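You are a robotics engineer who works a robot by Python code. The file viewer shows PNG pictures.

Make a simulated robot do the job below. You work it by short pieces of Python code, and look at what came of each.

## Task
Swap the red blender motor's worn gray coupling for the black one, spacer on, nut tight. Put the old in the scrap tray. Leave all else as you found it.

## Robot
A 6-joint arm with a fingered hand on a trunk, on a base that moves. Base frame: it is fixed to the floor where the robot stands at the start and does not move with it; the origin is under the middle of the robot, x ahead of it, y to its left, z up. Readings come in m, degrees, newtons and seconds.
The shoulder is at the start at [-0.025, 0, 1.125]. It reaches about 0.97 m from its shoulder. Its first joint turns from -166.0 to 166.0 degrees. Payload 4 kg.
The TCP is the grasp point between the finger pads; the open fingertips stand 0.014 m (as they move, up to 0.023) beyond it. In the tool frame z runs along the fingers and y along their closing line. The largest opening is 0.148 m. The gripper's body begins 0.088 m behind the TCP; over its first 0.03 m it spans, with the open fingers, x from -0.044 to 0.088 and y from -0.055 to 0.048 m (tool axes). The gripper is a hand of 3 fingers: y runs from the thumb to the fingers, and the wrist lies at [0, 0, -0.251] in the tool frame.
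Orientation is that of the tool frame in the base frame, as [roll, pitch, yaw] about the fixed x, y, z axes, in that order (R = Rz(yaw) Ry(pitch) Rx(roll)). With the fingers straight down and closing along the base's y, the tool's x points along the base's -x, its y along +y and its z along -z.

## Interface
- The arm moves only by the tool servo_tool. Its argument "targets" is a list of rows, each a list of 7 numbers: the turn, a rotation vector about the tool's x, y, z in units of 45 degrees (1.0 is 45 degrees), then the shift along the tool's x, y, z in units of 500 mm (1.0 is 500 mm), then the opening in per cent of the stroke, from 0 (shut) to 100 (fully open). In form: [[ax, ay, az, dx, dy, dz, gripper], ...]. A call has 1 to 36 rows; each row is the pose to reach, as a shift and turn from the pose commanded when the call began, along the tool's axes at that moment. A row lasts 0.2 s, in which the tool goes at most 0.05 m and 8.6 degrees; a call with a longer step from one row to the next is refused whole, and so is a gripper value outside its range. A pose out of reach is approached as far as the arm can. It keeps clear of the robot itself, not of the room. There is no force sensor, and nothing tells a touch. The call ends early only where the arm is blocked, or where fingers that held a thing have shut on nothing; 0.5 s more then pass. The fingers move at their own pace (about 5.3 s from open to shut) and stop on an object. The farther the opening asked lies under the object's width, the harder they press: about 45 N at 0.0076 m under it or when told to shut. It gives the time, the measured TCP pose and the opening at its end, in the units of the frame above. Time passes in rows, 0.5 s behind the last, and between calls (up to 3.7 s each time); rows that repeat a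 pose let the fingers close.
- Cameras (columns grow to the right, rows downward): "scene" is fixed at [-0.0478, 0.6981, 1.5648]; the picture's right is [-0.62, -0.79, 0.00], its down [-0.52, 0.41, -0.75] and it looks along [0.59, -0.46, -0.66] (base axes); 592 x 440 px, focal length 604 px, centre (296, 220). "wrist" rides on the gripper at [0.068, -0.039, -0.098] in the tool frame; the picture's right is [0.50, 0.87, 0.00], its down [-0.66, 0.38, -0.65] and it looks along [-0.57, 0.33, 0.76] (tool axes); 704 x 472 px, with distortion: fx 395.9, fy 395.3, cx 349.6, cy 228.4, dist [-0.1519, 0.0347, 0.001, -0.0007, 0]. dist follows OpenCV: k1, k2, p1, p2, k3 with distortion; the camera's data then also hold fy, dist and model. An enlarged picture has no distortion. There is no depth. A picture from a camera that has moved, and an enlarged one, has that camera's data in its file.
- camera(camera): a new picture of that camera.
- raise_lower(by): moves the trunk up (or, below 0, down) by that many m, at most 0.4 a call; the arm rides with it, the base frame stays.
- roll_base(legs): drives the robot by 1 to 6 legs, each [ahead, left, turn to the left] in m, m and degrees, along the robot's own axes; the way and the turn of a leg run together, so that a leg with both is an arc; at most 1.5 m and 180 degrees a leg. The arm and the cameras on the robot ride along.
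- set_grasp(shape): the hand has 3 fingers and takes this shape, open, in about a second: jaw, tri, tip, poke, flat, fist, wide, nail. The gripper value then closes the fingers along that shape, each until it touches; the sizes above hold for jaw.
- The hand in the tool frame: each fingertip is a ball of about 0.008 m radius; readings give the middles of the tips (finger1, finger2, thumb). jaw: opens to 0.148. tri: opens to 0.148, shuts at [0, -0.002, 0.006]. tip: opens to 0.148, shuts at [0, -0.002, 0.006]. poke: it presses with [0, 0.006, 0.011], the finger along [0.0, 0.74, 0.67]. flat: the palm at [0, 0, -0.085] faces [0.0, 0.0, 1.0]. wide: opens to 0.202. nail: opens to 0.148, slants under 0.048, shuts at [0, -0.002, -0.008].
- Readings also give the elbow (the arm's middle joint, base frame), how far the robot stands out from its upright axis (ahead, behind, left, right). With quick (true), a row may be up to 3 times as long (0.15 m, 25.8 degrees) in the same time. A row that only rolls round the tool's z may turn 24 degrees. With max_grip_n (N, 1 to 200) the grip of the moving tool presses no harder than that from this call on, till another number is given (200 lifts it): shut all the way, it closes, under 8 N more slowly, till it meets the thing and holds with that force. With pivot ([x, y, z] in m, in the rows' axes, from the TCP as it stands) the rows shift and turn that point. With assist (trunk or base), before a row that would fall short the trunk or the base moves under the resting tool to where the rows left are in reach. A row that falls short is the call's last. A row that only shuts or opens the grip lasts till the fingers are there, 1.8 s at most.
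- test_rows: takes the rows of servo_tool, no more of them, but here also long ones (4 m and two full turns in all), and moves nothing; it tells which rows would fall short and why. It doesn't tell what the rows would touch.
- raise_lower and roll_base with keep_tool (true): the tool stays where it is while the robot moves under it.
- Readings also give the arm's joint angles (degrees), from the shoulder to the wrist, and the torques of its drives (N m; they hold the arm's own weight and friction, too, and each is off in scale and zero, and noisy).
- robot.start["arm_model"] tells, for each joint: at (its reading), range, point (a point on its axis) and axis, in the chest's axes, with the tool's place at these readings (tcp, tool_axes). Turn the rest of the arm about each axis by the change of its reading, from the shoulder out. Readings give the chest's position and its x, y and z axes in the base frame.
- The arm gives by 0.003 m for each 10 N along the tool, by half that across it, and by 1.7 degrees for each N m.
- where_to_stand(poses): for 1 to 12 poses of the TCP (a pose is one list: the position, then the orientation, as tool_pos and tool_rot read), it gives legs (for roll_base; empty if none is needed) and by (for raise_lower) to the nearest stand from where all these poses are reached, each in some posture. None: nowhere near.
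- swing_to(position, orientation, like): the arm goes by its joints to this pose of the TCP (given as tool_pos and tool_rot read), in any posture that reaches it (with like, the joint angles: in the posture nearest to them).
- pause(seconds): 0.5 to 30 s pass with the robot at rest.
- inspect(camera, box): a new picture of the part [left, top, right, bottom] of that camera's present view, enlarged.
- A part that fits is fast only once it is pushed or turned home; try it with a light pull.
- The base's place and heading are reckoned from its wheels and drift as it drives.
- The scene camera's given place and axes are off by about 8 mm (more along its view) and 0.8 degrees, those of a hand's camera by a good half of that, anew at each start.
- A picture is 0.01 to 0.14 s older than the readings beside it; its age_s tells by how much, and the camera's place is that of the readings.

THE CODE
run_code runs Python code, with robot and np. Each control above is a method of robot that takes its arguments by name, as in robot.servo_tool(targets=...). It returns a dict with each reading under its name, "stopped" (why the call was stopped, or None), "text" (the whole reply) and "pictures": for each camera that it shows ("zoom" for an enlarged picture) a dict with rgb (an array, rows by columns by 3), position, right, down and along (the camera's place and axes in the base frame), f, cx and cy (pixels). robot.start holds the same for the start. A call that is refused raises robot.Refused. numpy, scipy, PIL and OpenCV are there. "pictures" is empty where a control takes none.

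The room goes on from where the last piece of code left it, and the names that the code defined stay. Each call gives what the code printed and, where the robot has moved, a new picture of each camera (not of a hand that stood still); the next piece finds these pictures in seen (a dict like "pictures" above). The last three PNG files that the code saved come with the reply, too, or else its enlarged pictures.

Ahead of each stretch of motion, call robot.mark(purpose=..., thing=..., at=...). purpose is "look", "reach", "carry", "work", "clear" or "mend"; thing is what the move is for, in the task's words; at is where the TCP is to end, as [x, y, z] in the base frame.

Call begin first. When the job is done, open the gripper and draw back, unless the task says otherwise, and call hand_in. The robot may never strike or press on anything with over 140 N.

Request:
begin()

```text
The code runs in /workdir/runs/start0.
time: 0.0
tool_pos: [0.1023, 0.4092, 1.1264]
tool_rot: [180.0, 0.1, -180.0]
grip_width: 0.1475
shape: jaw
fingertips: [[0.0706, 0.0407, 0.0061], [-0.071, 0.0408, 0.006], [-0.0006, -0.0818, 0.0067]]
joint angles: [-77.3, 7.5, 0.0, 105.3, -8.2, 65.7, -9.4]
joint torques: [-0.93, -11.33, 0.4, -7.19, 0.11, 0.0, -0.03]
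elbow: [0.0428, 0.0825, 1.4856]
trunk travel left (down, up): [-0.274, 0.043]
robot x, y, heading: [-0.0038, -0.0053, -0.0]
stands out: [0.26, 0.278, 0.462, 0.26]
chest position: [-0.0544, 0.0003, 1.1287]
chest axes: [[0.9911, 0.0, -0.1331], [0.0, 1.0, 0.0], [0.1331, 0.0, 0.9911]]
at 0 s; pictures: scene, wrist
```

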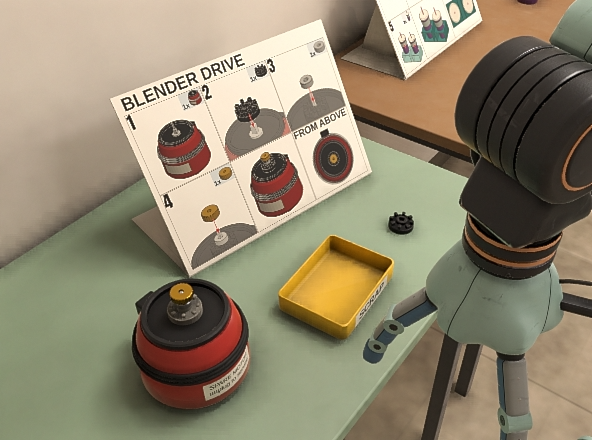

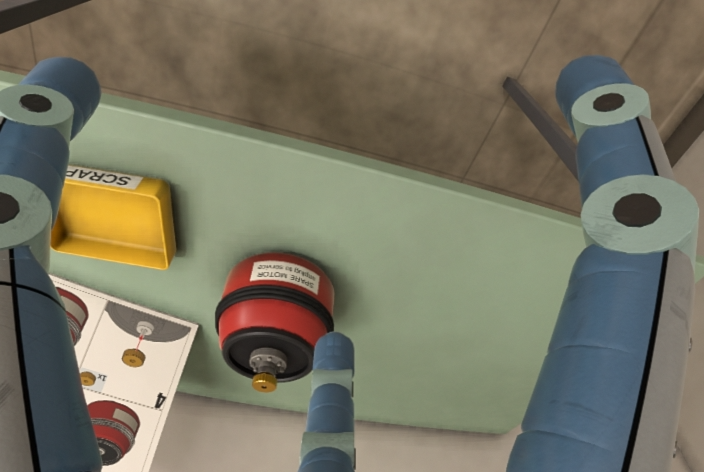

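```python
from PIL import Image
import json
print(robot.start.keys())
print(robot.start['arm_model'])
for k,v in robot.start['pictures'].items():
    print(k,{a:b for a,b in v.items() if a!='rgb'})
r=robot.inspect(camera='scene',box=[100,10,380,280]); Image.fromarray(r['pictures']['zoom']['rgb']).save('a.png')
print(r['text'])
r=robot.inspect(camera='scene',box=[120,260,270,420]); Image.fromarray(r['pictures']['zoom']['rgb']).save('b.png')
r=robot.inspect(camera='wrist',box=[200,240,350,410]); Image.fromarray(r['pictures']['zoom']['rgb']).save('c.png')
```

```text
dict_keys(['stopped', 'text', 'time', 'tool_pos', 'tool_rot', 'grip_width', 'shape', 'fingertips', 'joint angles', 'joint torques', 'elbow', 'trunk travel left (down, up)', 'robot x, y, heading', 'stands out', 'chest position', 'chest axes', 'pictures', 'arm_model'])
{'at': [-77.26, 7.53, 0.0, 105.32, -8.22, 65.67, -9.44], 'range': [[-164.0, 164.0], [-84.0, 118.0], [0.0, 0.0], [2.0, 147.0], [-164.0, 164.0], [-115.0, 115.0], [-172.0, 172.0]], 'point': [[0.03, 0.0, -0.1675], [0.03, 0.0, 0.0], [0.0332, 0.0144, 0.1113], [0.0491, 0.0846, 0.3662], [0.0749, 0.1984, 0.3583], [0.1226, 0.4097, 0.267], [0.132, 0.4097, 0.1976]], 'axis': [[0.0, 0.0, -1.0], [-0.9754, 0.2206, 0.0], [0.0, 0.0, 0.0], [-0.9754, 0.2206, 0.0], [0.2033, 0.8988, -0.3884], [-0.9776, 0.1642, -0.1318], [0.1336, -0.0001, -0.991]], 'slides': [False, False, False, False, False, False, False], 'tcp': [0.1561, 0.4096, 0.0186], 'tool_axes': [[-0.991, 0.0002, -0.1336], [0.0002, 1.0, -0.0001], [0.1336, -0.0001, -0.991]]}
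scene {'position': array([-0.0478,  0.6981,  1.5648]), 'right': array([-0.6189, -0.7855,  0.    ]), 'down': array([-0.5222,  0.4115, -0.747 ]), 'along': array([ 0.5867, -0.4623, -0.6648]), 'f': 604.4, 'cx': 296.0, 'cy': 220.0, 'age_s': 0.053}
wrist {'position': array([0.0349, 0.3696, 1.2252]), 'right': array([-0.499 ,  0.8666, -0.0015]), 'down': array([0.6551, 0.3783, 0.6539]), 'along': array([ 0.5674,  0.3253, -0.7565]), 'f': 395.9, 'cx': 349.6, 'cy': 228.4, 'fy': 395.3, 'dist': array([-0.1519,  0.0347,  0.001 , -0.0007,  0.    ]), 'model': 'radial', 'age_s': 0.021}
1.63 times; it has an f, cx and cy of its own
at 0 s; pictures: a.png, b.png, c.png
```

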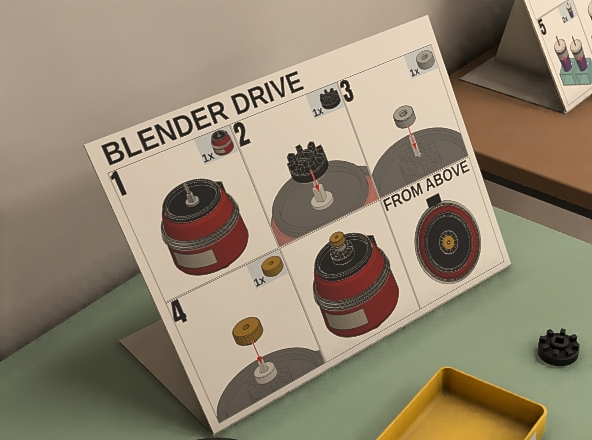

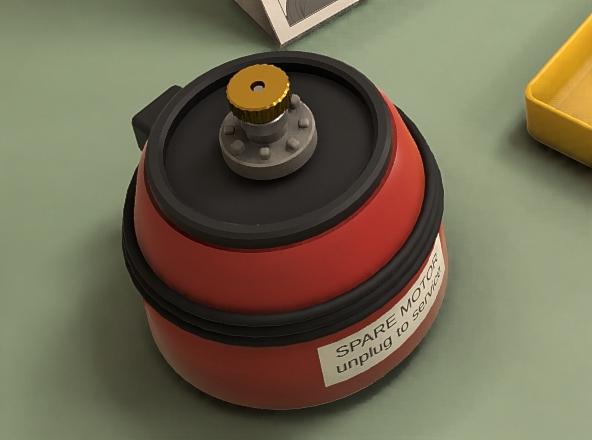

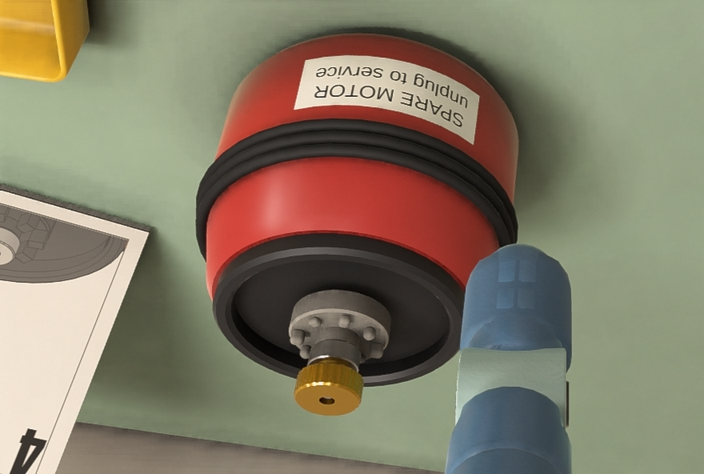

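```python
def zoom(cam,box,name=None,scale=1):
    r=robot.inspect(camera=cam,box=box); p=r['pictures']['zoom']
    if name:
        im=Image.fromarray(p['rgb'])
        if scale!=1: im=im.resize((int(im.width*scale),int(im.height*scale)),Image.LANCZOS)
        im.save(name)
    return p
z1=zoom('scene',[205,55,305,165],'a.png',2)
z2=zoom('scene',[160,160,260,270],'b.png',2)
z3=zoom('scene',[265,30,365,190],'c.png',2)
```

```text
at 0 s; pictures: a.png, b.png, c.png
```

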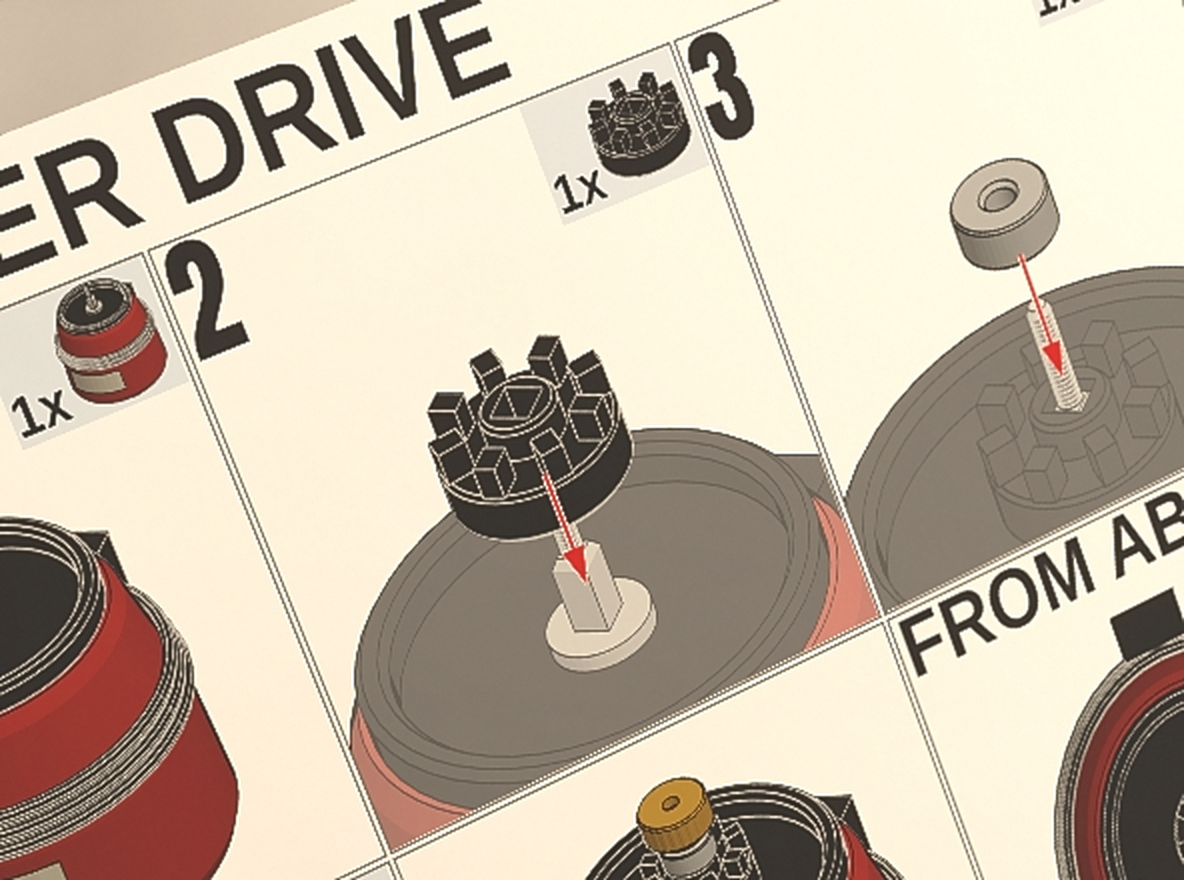

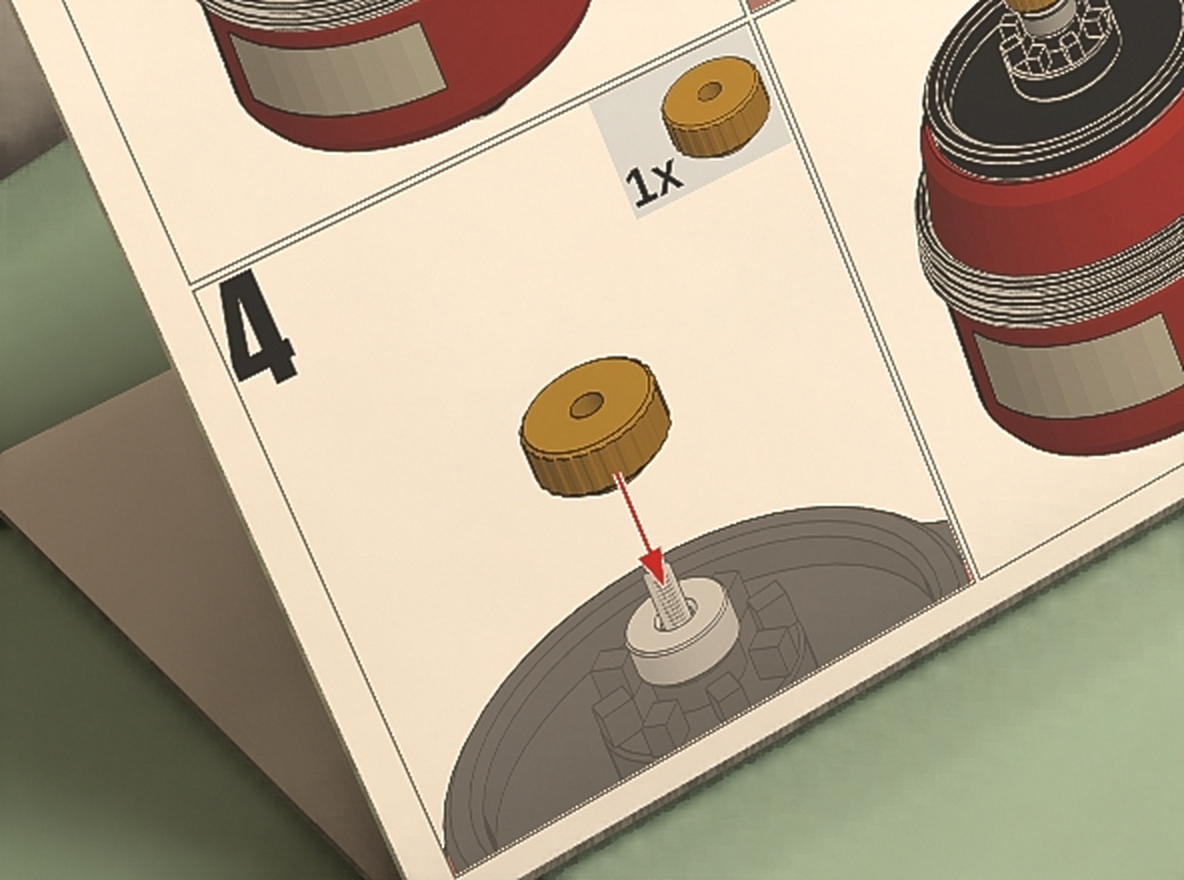

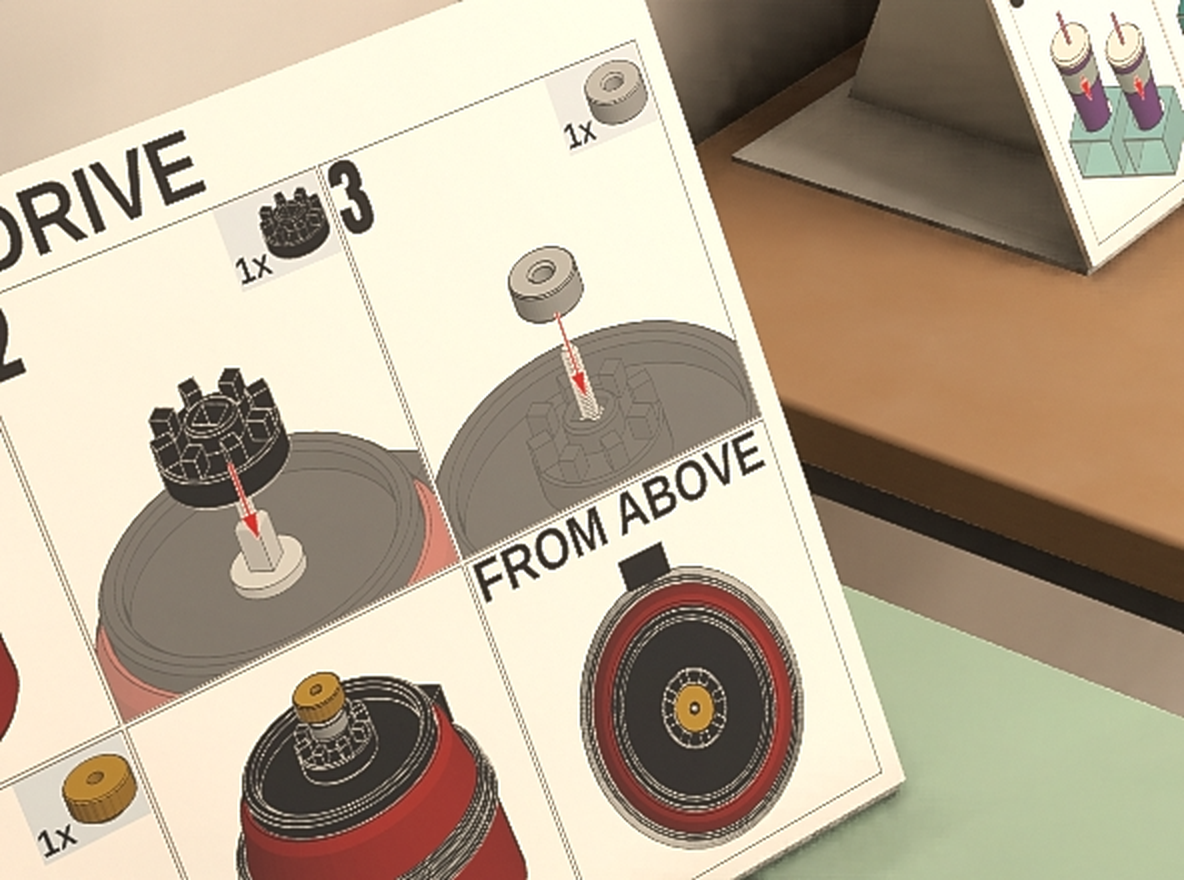

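```python
zs_m=zoom('scene',[145,270,225,330],'a.png',2)
zs_c=zoom('scene',[370,200,432,246],'b.png',2)
zw_m=zoom('wrist',[220,335,310,400],'c.png',2)
for p in (zs_m,zs_c,zw_m): print({a:b for a,b in p.items() if a!='rgb'},p['rgb'].shape)
```

```text
{'position': array([-0.0478,  0.6981,  1.5648]), 'right': array([-0.6189, -0.7855,  0.    ]), 'down': array([-0.5222,  0.4115, -0.747 ]), 'along': array([ 0.5867, -0.4623, -0.6648]), 'f': 4432.6, 'cx': 1110.0, 'cy': -366.7, 'age_s': 0.053} (440, 592, 3)
{'position': array([-0.0478,  0.6981,  1.5648]), 'right': array([-0.6189, -0.7855,  0.    ]), 'down': array([-0.5222,  0.4115, -0.747 ]), 'along': array([ 0.5867, -0.4623, -0.6648]), 'f': 5771.5, 'cx': -706.6, 'cy': 191.4, 'age_s': 0.053} (440, 592, 3)
{'position': array([0.0349, 0.3696, 1.2252]), 'right': array([-0.499 ,  0.8666, -0.0015]), 'down': array([0.6551, 0.3783, 0.6539]), 'along': array([ 0.5674,  0.3253, -0.7565]), 'f': 2619.5, 'cx': 932.9, 'cy': -715.1, 'age_s': 0.021} (474, 704, 3)
at 0 s; pictures: a.png, b.png, c.png
```

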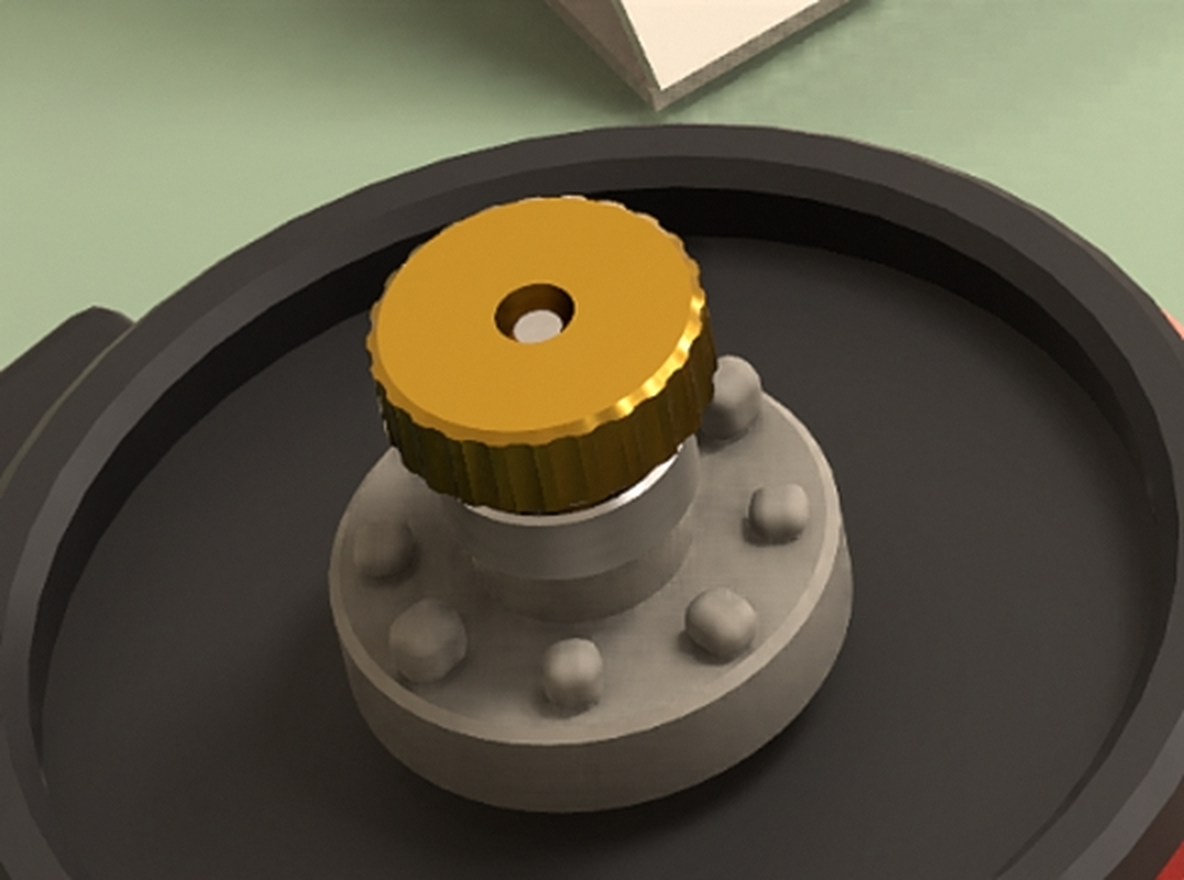

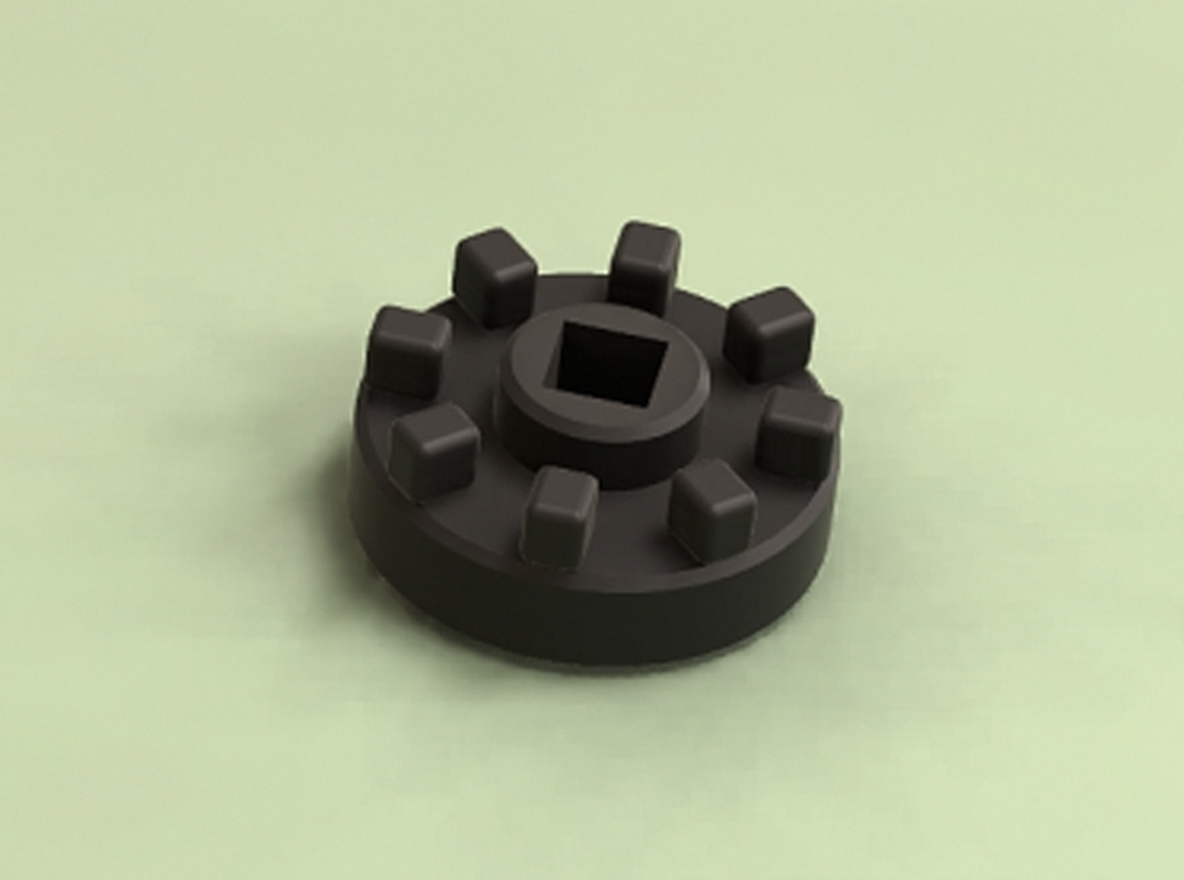

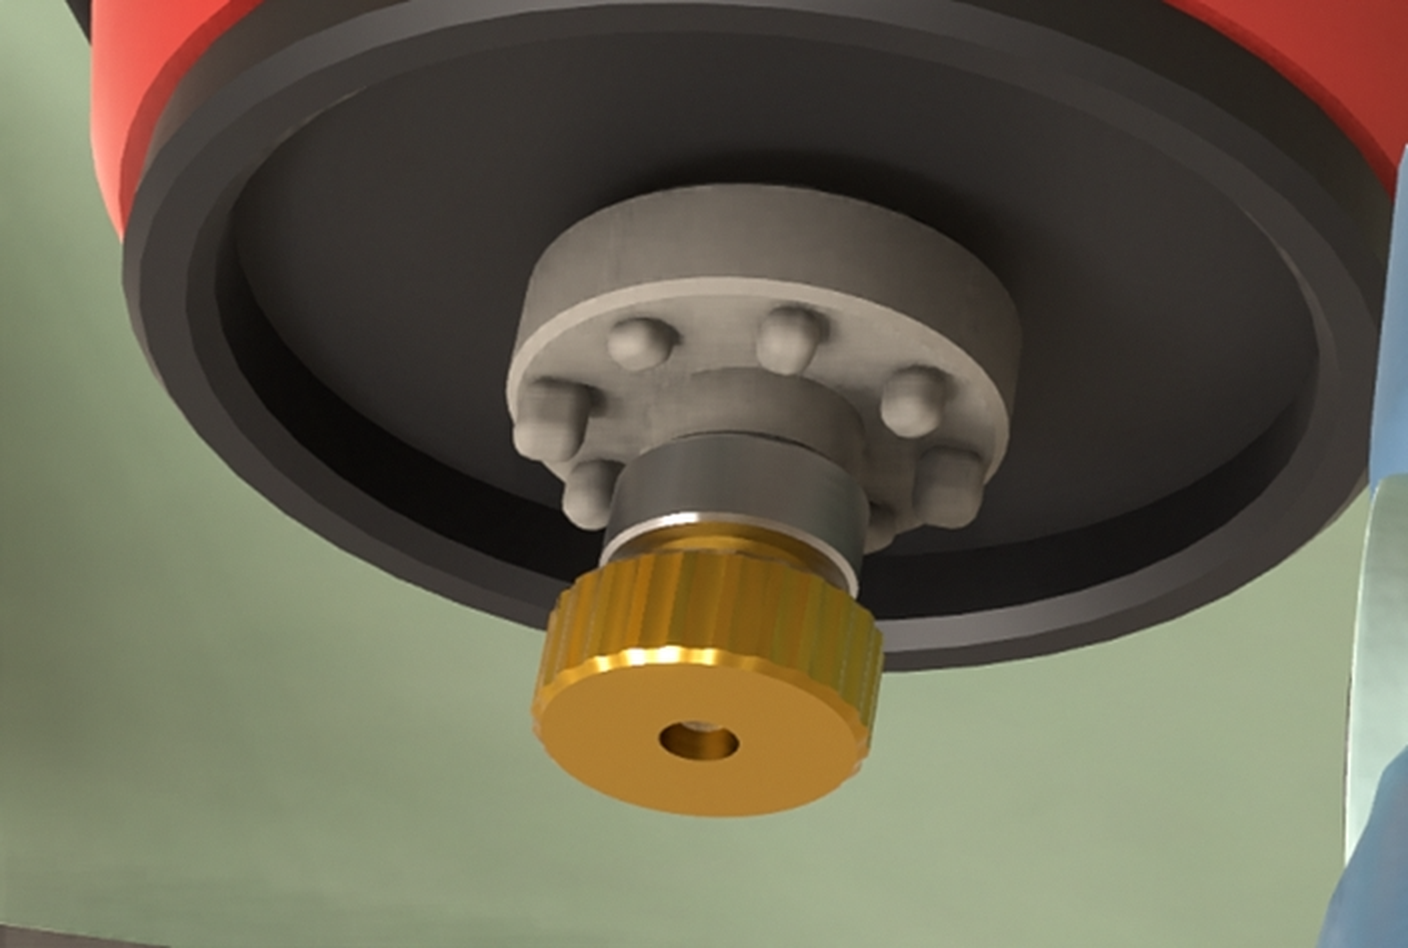

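```python
import cv2
from scipy.spatial.transform import Rotation as Rot
from scipy.optimize import least_squares
np.set_printoptions(precision=4,suppress=True,linewidth=150)
def camR(p):
    M=np.array([p['right'],p['down'],p['along']],float).T
    U,S,Vt=np.linalg.svd(M); return U@Vt
def ray(p,u,v,s=1):
    # s: display scale
    u=(u+0.0)/s; v=(v+0.0)/s
    if 'dist' in p and p.get('dist') is not None:
        K=np.array([[p['f'],0,p['cx']],[0,p.get('fy',p['f']),p['cy']],[0,0,1]])
        x,y=cv2.undistortPoints(np.array([[[u,v]]],float),K,np.array(p['dist']))[0,0]
    else:
        x=(u-p['cx'])/p['f']; y=(v-p['cy'])/p['f']
    d=camR(p)@np.array([x,y,1]); return np.array(p['position'],float),d/np.linalg.norm(d)
def proj(p,X,s=1):
    X=np.atleast_2d(X); c=(X-p['position'])@camR(p)
    if 'dist' in p and p.get('dist') is not None:
        K=np.array([[p['f'],0,p['cx']],[0,p.get('fy',p['f']),p['cy']],[0,0,1]])
        uv=cv2.projectPoints(c,np.zeros(3),np.zeros(3),K,np.array(p['dist']))[0][:,0]
    else:
        uv=np.c_[c[:,0]/c[:,2]*p['f']+p['cx'],c[:,1]/c[:,2]*p['f']+p['cy']]
    return uv*s
def tri(*rays):
    A=np.zeros((3,3));b=np.zeros(3)
    for o,d in rays:
        M=np.eye(3)-np.outer(d,d);A+=M;b+=M@o
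    X=np.linalg.solve(A,b)
    return X,[float(np.linalg.norm(np.cross(X-o,d))) for o,d in rays]
def onz(r,z):
    o,d=r; return o+d*(z-o[2])/d[2]
S0=robot.start['pictures']['scene'];W0=robot.start['pictures']['wrist']
nut,e=tri(ray(zs_m,535,314,2),ray(zw_m,699,740,2));print('nut top',nut,e)
print('card corner',tri(ray(S0,189.5,277),ray(W0,199,325)))
print('tray corner a',tri(ray(S0,279,294),ray(W0,168,269)))
print('tray corner b',tri(ray(S0,345,327),ray(W0,162,181)))
for (u,v) in [(368,345),(706,290),(570,196),(510,447)]:
    print(np.linalg.norm(onz(ray(zs_m,u,v,2),nut[2]-0.001)-onz(ray(zs_m,535,314,2),nut[2])))
Image.fromarray(S0['rgb']).resize((1184,880),Image.LANCZOS).save('a.png')
Image.fromarray(W0['rgb']).resize((1408,944),Image.LANCZOS).save('b.png')
```

```text
nut top [0.4318 0.4972 1.0141] [0.00928393555159343, 0.009283935551593516]
card corner (array([0.5681, 0.4225, 0.8761]), [0.009991329684821065, 0.009991329684820853])
tray corner a (array([0.4275, 0.3533, 0.9091]), [0.007352838047843904, 0.007352838047844038])
tray corner b (array([0.3331, 0.3096, 0.8826]), [0.0007895851878823702, 0.0007895851878822654])
0.013788772640017991
0.014028543550870798
0.014067488742667084
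0.013530892370047719
at 0 s; pictures: a.png, b.png
```

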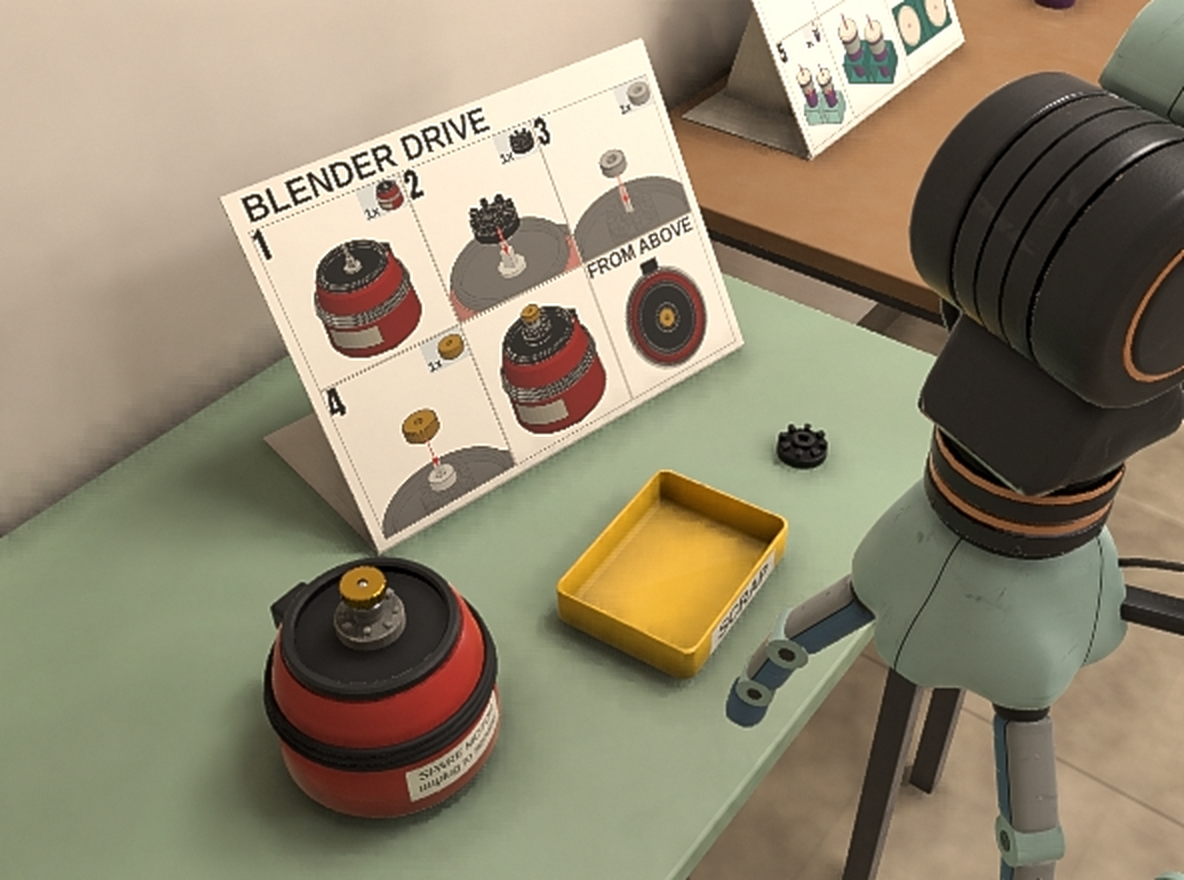

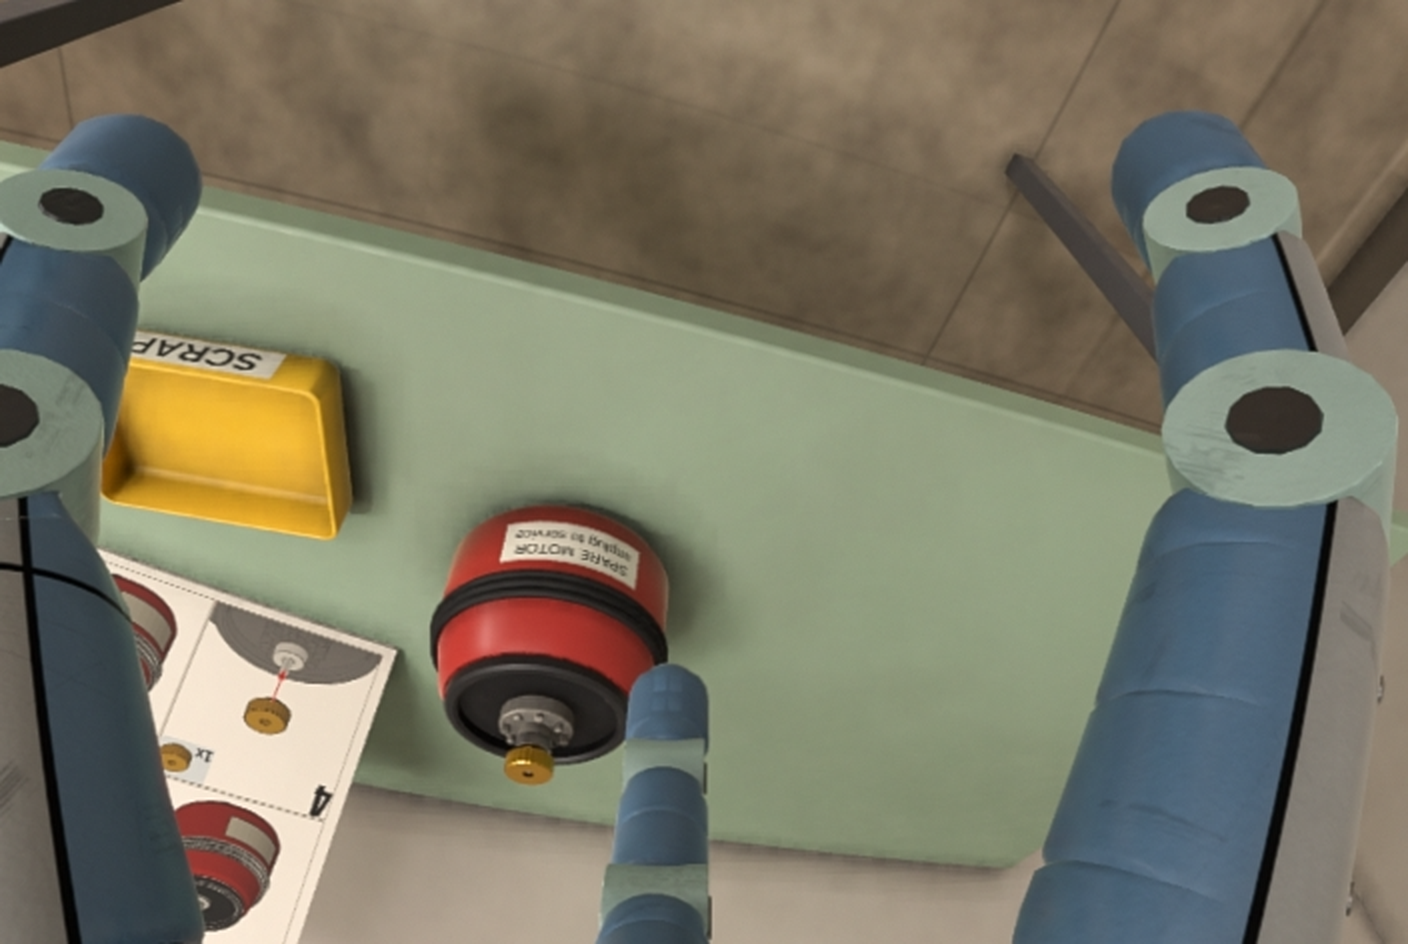

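```python
zt=0.875
for n,(u,v) in dict(edge1=(200,215),edge2=(700,335),edge3=(1160,458),farcorner=(1015,865),back=(400,795)).items():
    print(n,onz(ray(W0,u,v,2),zt))
print('leg foot',onz(ray(W0,1015,158,2),0))
for n,(u,v) in dict(edge1=(672,878),edge2=(868,635),right1=(730,278),right2=(935,355),back1=(0,540),back2=(285,357),coup=(803,452),cardR=(745,345),cardL=(379,554),motorbase=(400,815)).items():
    print(n,onz(ray(S0,u,v,2),zt))
for (u,v) in [(557,585),(665,468),(790,520),(692,655)]: print('tray',onz(ray(S0,u,v,2),zt+0.03))
print(onz(ray(S0,922,790,2),0))
P=[[0.432,0.497,z,180,0,yaw] for z in (0.97,1.10) for yaw in (180,60,-60)]+[[0.41,0.08,0.885,180,0,180],[0.40,0.27,0.9,180,0,180]]
print(robot.where_to_stand(poses=P)['text'])
```

```text
edge1 [0.2835 0.2289 0.875 ]
edge2 [0.225  0.4789 0.875 ]
edge3 [0.1558 0.7671 0.875 ]
farcorner [0.6674 1.1686 0.875 ]
back [0.838  0.4843 0.875 ]
leg foot [0.1527 1.0181 0.    ]
edge1 [0.2151 0.4288 0.875 ]
edge2 [0.2694 0.1928 0.875 ]
right1 [ 0.6681 -0.0435  0.875 ]
right2 [ 0.4567 -0.1064  0.875 ]
back1 [0.7559 0.6567 0.875 ]
back2 [0.8289 0.3708 0.875 ]
coup [0.4381 0.0872 0.875 ]
cardR [0.5775 0.022  0.875 ]
cardL [0.5588 0.4306 0.875 ]
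motorbase [0.3546 0.5366 0.875 ]
tray [0.4262 0.3568 0.905 ]
tray [0.4719 0.2143 0.905 ]
tray [0.3686 0.1774 0.905 ]
tray [0.3183 0.3225 0.905 ]
[ 0.4256 -0.2922  0.    ]
legs: [[0.075, 0.15, 0.0]]
by: 0.0
at 0 s; pictures: scene, wrist
```

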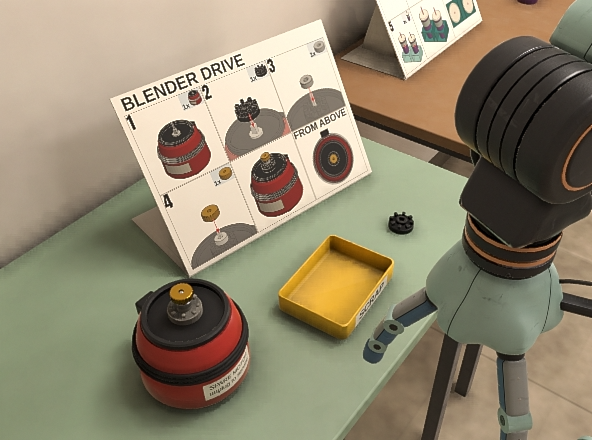

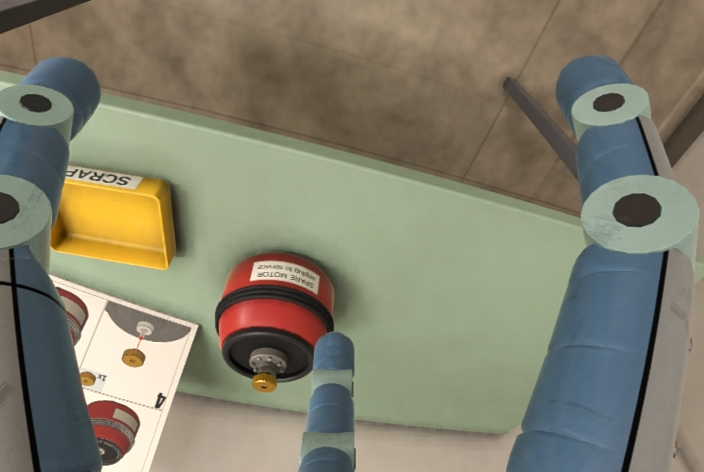

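```python
LOG=[]
VIEWS=[]
def Rof(r): return Rot.from_euler('xyz',r['tool_rot'],degrees=True).as_matrix()
def show(r):
    print('t',r['time'],'pos',np.array(r['tool_pos']),'rot',r['tool_rot'],'w',r['grip_width'],'stopped',r['stopped'])
    print(' tips',r['fingertips']);print(' q',r['joint angles'],'\n tau',r['joint torques'])
st0=robot.start
# keep enlarged start views for calibration
zw0_a=zoom('wrist',[40,150,220,280]); zw0_b=zoom('wrist',[60,290,220,420])
zs0_f=zoom('scene',[350,300,430,370]); zs0_g=zoom('scene',[480,380,560,440])
robot.mark(purpose='reach',thing='nut',at=[0.092,0.629,1.126])
r=robot.roll_base(legs=[[-0.01,0.22,0]]); print(r['text']); st1=r
```

```text
time: 2.9
tool_pos: [0.0953, 0.627, 1.1261]
tool_rot: [180.0, 0.1, 179.9]
grip_width: 0.1475
shape: jaw
fingertips: [[0.0706, 0.0407, 0.0061], [-0.071, 0.0408, 0.006], [-0.0006, -0.0818, 0.0067]]
joint angles: [-77.3, 7.5, 0.0, 105.3, -8.2, 65.7, -9.4]
joint torques: [-0.87, -11.33, 0.56, -7.48, 0.05, 0.07, -0.04]
elbow: [0.0339, 0.3027, 1.487]
trunk travel left (down, up): [-0.274, 0.043]
robot x, y, heading: [-0.0095, 0.2189, -0.2]
stands out: [0.26, 0.278, 0.463, 0.26]
chest position: [-0.0651, 0.2173, 1.128]
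chest axes: [[0.9911, -0.0018, -0.133], [0.0017, 1.0, -0.0003], [0.133, 0.0001, 0.9911]]
at 3 s; pictures: scene, wrist, 014_zoom.png, 015_zoom.png, 016_zoom.png
```

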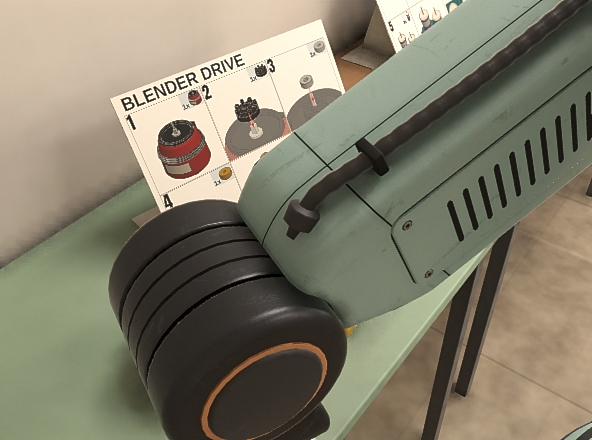

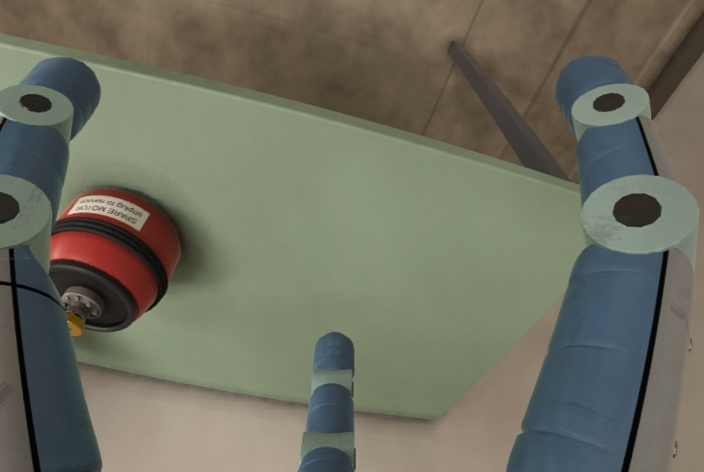

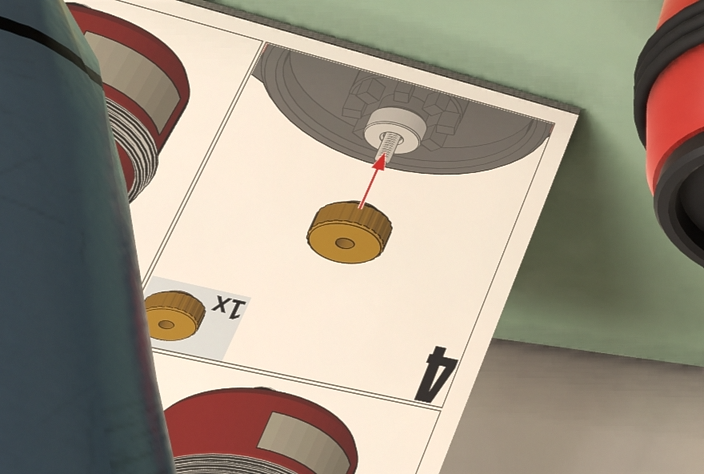

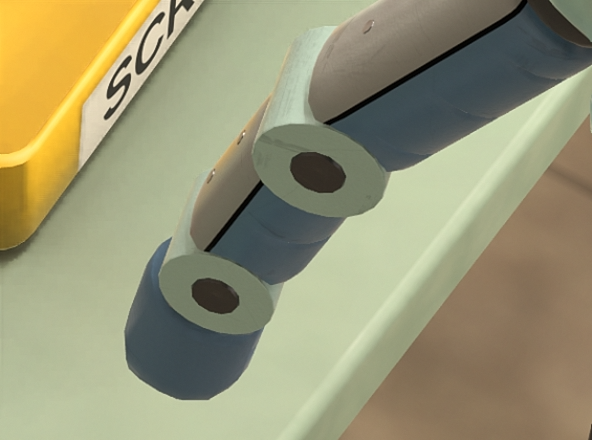

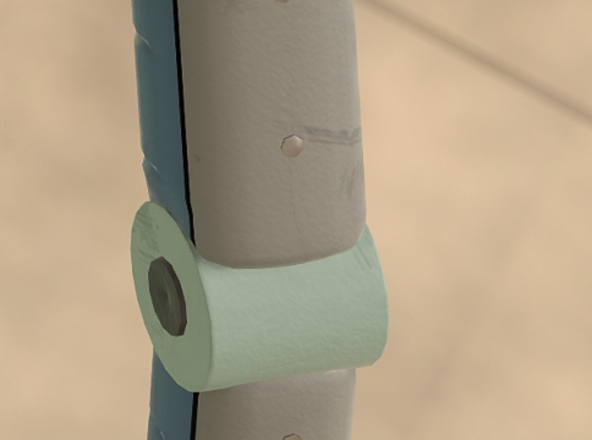

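```python
W1=seen['wrist']; zw1=zoom('wrist',[40,270,150,350])
def Rdown(yaw): return Rot.from_euler('xyz',[180,0,yaw],degrees=True).as_matrix()
CMD=dict(p=np.array(st1['tool_pos']),R=Rdown(179.9),yaw=179.9,g=100.)
def pct(w): return float(np.clip(w/0.148*100,0,100))
def mkrows(poses):
    rows=[];p0,R0,y0=CMD['p'],CMD['R'],CMD['yaw']
    for p,yaw,g in poses:
        rv=np.array([0,0,-(yaw-y0)])/45
        d=R0.T@(np.array(p)-p0)/0.5
        rows.append([float(x) for x in (*rv,*d,g)])
    return rows
def run(poses,**kw):
    r=robot.servo_tool(targets=mkrows(poses),**kw)
    p,yaw,g=poses[-1]
    CMD.update(p=np.array(p,float),R=Rdown(yaw),yaw=yaw,g=g)
    LOG.append((dict(CMD),{k:v for k,v in r.items() if k!='pictures'}))
    show(r); print(' meas-cmd mm',(np.array(r['tool_pos'])-CMD['p'])*1000,'yaw',round((r['tool_rot'][2]-yaw+180)%360-180,2))
    if r['stopped']: print(r['text'])
    global last; last=r
    return r
def seg(p=None,yaw=None,g=None,n=5,start=None,ease=True,gramp=False):
    p0,y0,g0=start if start else (CMD['p'],CMD['yaw'],CMD['g'])
    p0=np.array(p0,float)
    p=p0 if p is None else np.array(p,float); yaw=y0 if yaw is None else yaw; g=g0 if g is None else g
    out=[]
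    for i in range(1,n+1):
        t=i/n; s=(0.5*t+0.5*(3*t*t-2*t**3)) if ease else t
        out.append((p0+(p-p0)*s,y0+(yaw-y0)*s,g0+(g-g0)*t if gramp else g))
    return out
def zoomat(cam,X,half,name=None,scale=2,full=None):
    full=full or robot.camera(camera=cam)['pictures'][cam]
    u,v=proj(full,X)[0]; H,W=full['rgb'].shape[:2]; hh=half*H/W
    u=np.clip(u,half,W-half);v=np.clip(v,hh,H-hh)
    p=zoom(cam,[int(round(x)) for x in (u-half,v-hh,u+half,v+hh)],name,scale)
    p['cmd']=dict(CMD); p['state']={k:v for k,v in last.items() if k!='pictures'}
    return p
poses=seg([0.425,0.497,1.10],60,pct(0.07),n=18)
print(robot.test_rows(targets=mkrows(poses))['text'])
robot.mark(purpose='reach',thing='nut',at=[0.425,0.497,1.10])
r=run(poses)
v2=zoomat('wrist',nut-[0,0,0.015],70,'a.png')
```

```text
would fall short: row 5, 6, 7, 8, 9, 10, 11, 12, 13, 14, 15, 16, 17, 18 (row 5: the arm would meet the robot's body; short by 0.02 m and 7.0 degrees; another posture of the arm reaches the last pose; with assist the robot looks for a place from which the rows are in reach)
fingertips at the last pose, as now bent (base frame): [[0.495, 0.538, 1.094], [0.424, 0.415, 1.094], [0.353, 0.538, 1.094]]
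t 4.3 pos [0.1561 0.6023 1.1205] rot [-179.9, -0.2, 157.9] w 0.0785 stopped None
 tips [[0.0398, 0.0227, 0.006], [-0.0387, 0.0229, 0.0065], [0.0002, -0.0509, 0.0057]]
 q [-67.9, 6.5, 0.0, 106.1, -7.6, 64.7, 3.1] 
 tau [-1.14, -11.4, 0.57, -6.99, 0.05, 0.03, 0.01]
 meas-cmd mm [-268.9  105.3   20.5] yaw 97.9
at 4 s; pictures: scene, wrist, a.png
```

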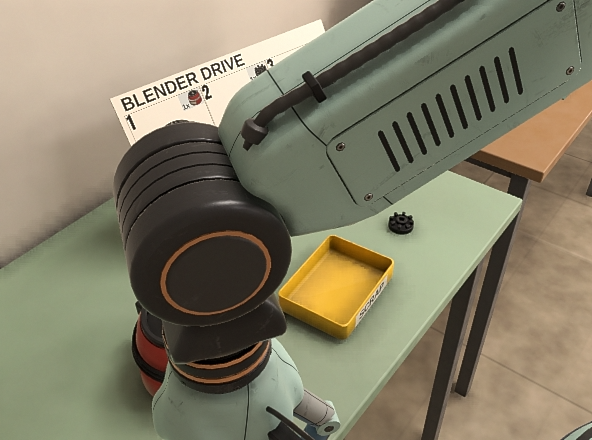

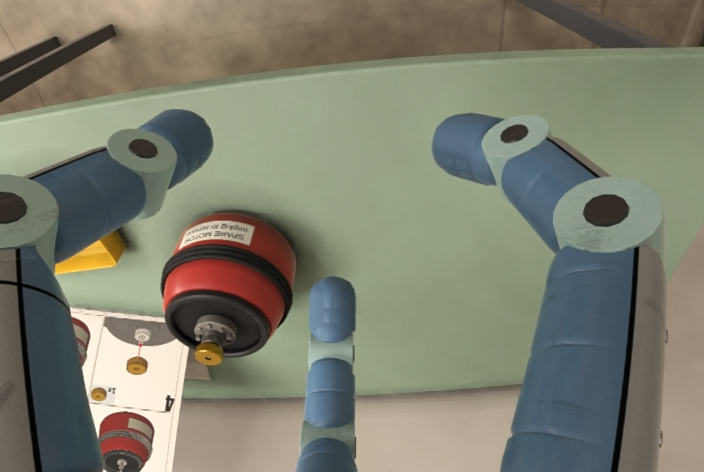

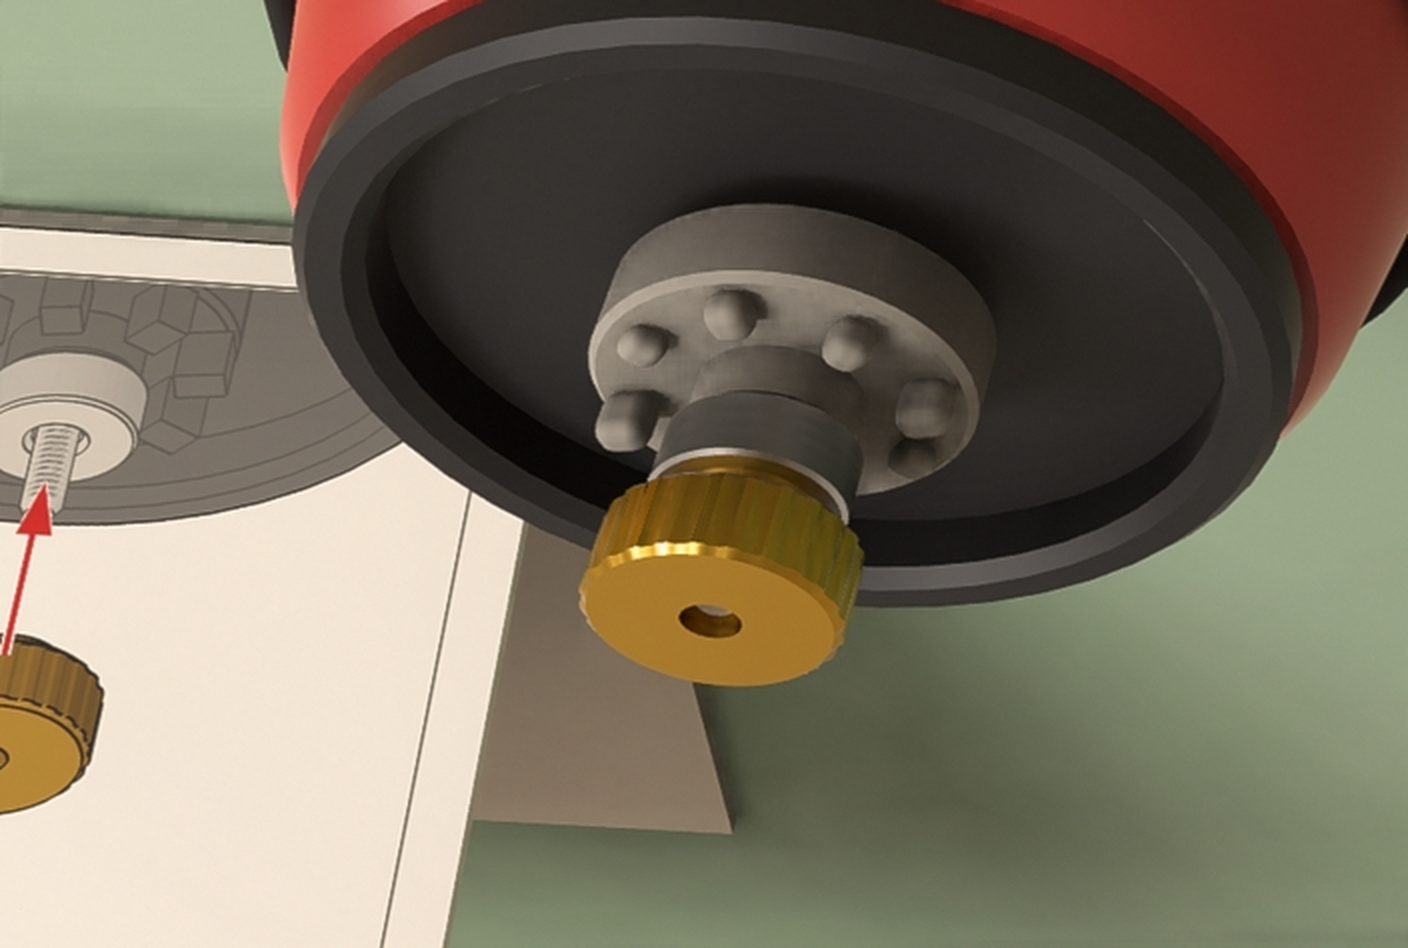

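```python
print(r['text']); st2=r; W2=seen['wrist']
CMD.update(p=np.array(r['tool_pos']),R=Rdown(157.9),yaw=157.9)
v2['cmd']=dict(CMD)
def test(poses):
    t=robot.test_rows(targets=mkrows(poses)); return t
for wp in ([0.28,0.60,1.11],[0.30,0.57,1.11],[0.25,0.63,1.11]):
    a=seg(wp,110,n=8,ease=False); b=seg([0.425,0.497,1.10],60,n=8,start=a[-1],ease=False)
    t=test(a+b); print(wp,t['text'])
print(t.keys())
```

```text
time: 4.3
tool_pos: [0.1561, 0.6023, 1.1205]
tool_rot: [-179.9, -0.2, 157.9]
grip_width: 0.0785
shape: jaw
fingertips: [[0.0398, 0.0227, 0.006], [-0.0387, 0.0229, 0.0065], [0.0002, -0.0509, 0.0057]]
joint angles: [-67.9, 6.5, 0.0, 106.1, -7.6, 64.7, 3.1]
joint torques: [-1.14, -11.4, 0.57, -6.99, 0.05, 0.03, 0.01]
elbow: [0.045, 0.2899, 1.4843]
out of reach, approached as far as the arm can: row 5 (row 5: the arm would meet the robot's body; short by 0.016 m and 6.0 degrees)
joints allow a turn about the tool's z of: [160.0, -170.0]
trunk travel left (down, up): [-0.274, 0.043]
robot x, y, heading: [-0.0095, 0.2192, -0.2]
stands out: [0.26, 0.278, 0.45, 0.26]
chest position: [-0.0651, 0.2171, 1.128]
chest axes: [[0.9911, -0.0017, -0.133], [0.0017, 1.0, 0.0], [0.133, -0.0002, 0.9911]]
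[0.28, 0.6, 1.11] would fall short: row 1, 2, 3, 4, 5, 6, 7, 8, 9, 10, 11, 12, 13, 14, 15, 16 (row 1: the arm would meet the robot's body; short by 0.016 m and 6.0 degrees; another posture of the arm reaches the last pose; with assist the robot looks for a place from which the rows are in reach)
fingertips at the last pose, as now bent (base frame): [[0.463, 0.516, 1.094], [0.425, 0.452, 1.094], [0.384, 0.519, 1.094]]
[0.3, 0.57, 1.11] would fall short: row 1, 2, 3, 4, 5, 6, 7, 8, 9, 10, 11, 12, 13, 14, 15, 16 (row 1: the arm would meet the robot's body; short by 0.019 m and 6.0 degrees; another posture of the arm reaches the last pose; with assist the robot looks for a place from which the rows are in reach)
fingertips at the last pose, as now bent (base frame): [[0.463, 0.516, 1.094], [0.425, 0.452, 1.094], [0.384, 0.519, 1.094]]
[0.25, 0.63, 1.11] would fall short: row 1, 2, 3, 4, 5, 6, 7, 8, 9, 10, 11, 12, 13, 14, 15, 16 (row 1: the arm would meet the robot's body; short by 0.013 m and 6.0 degrees; another posture of the arm reaches the last pose; with assist the robot looks for a place from which the rows are in reach)
fingertips at the last pose, as now bent (base frame): [[0.463, 0.516, 1.094], [0.425, 0.452, 1.094], [0.384, 0.519, 1.094]]
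dict_keys(['stopped', 'text', 'would fall short', 'fingertips at the last pose, as now bent (base frame)', 'pictures'])
at 4 s; pictures: scene, wrist
```

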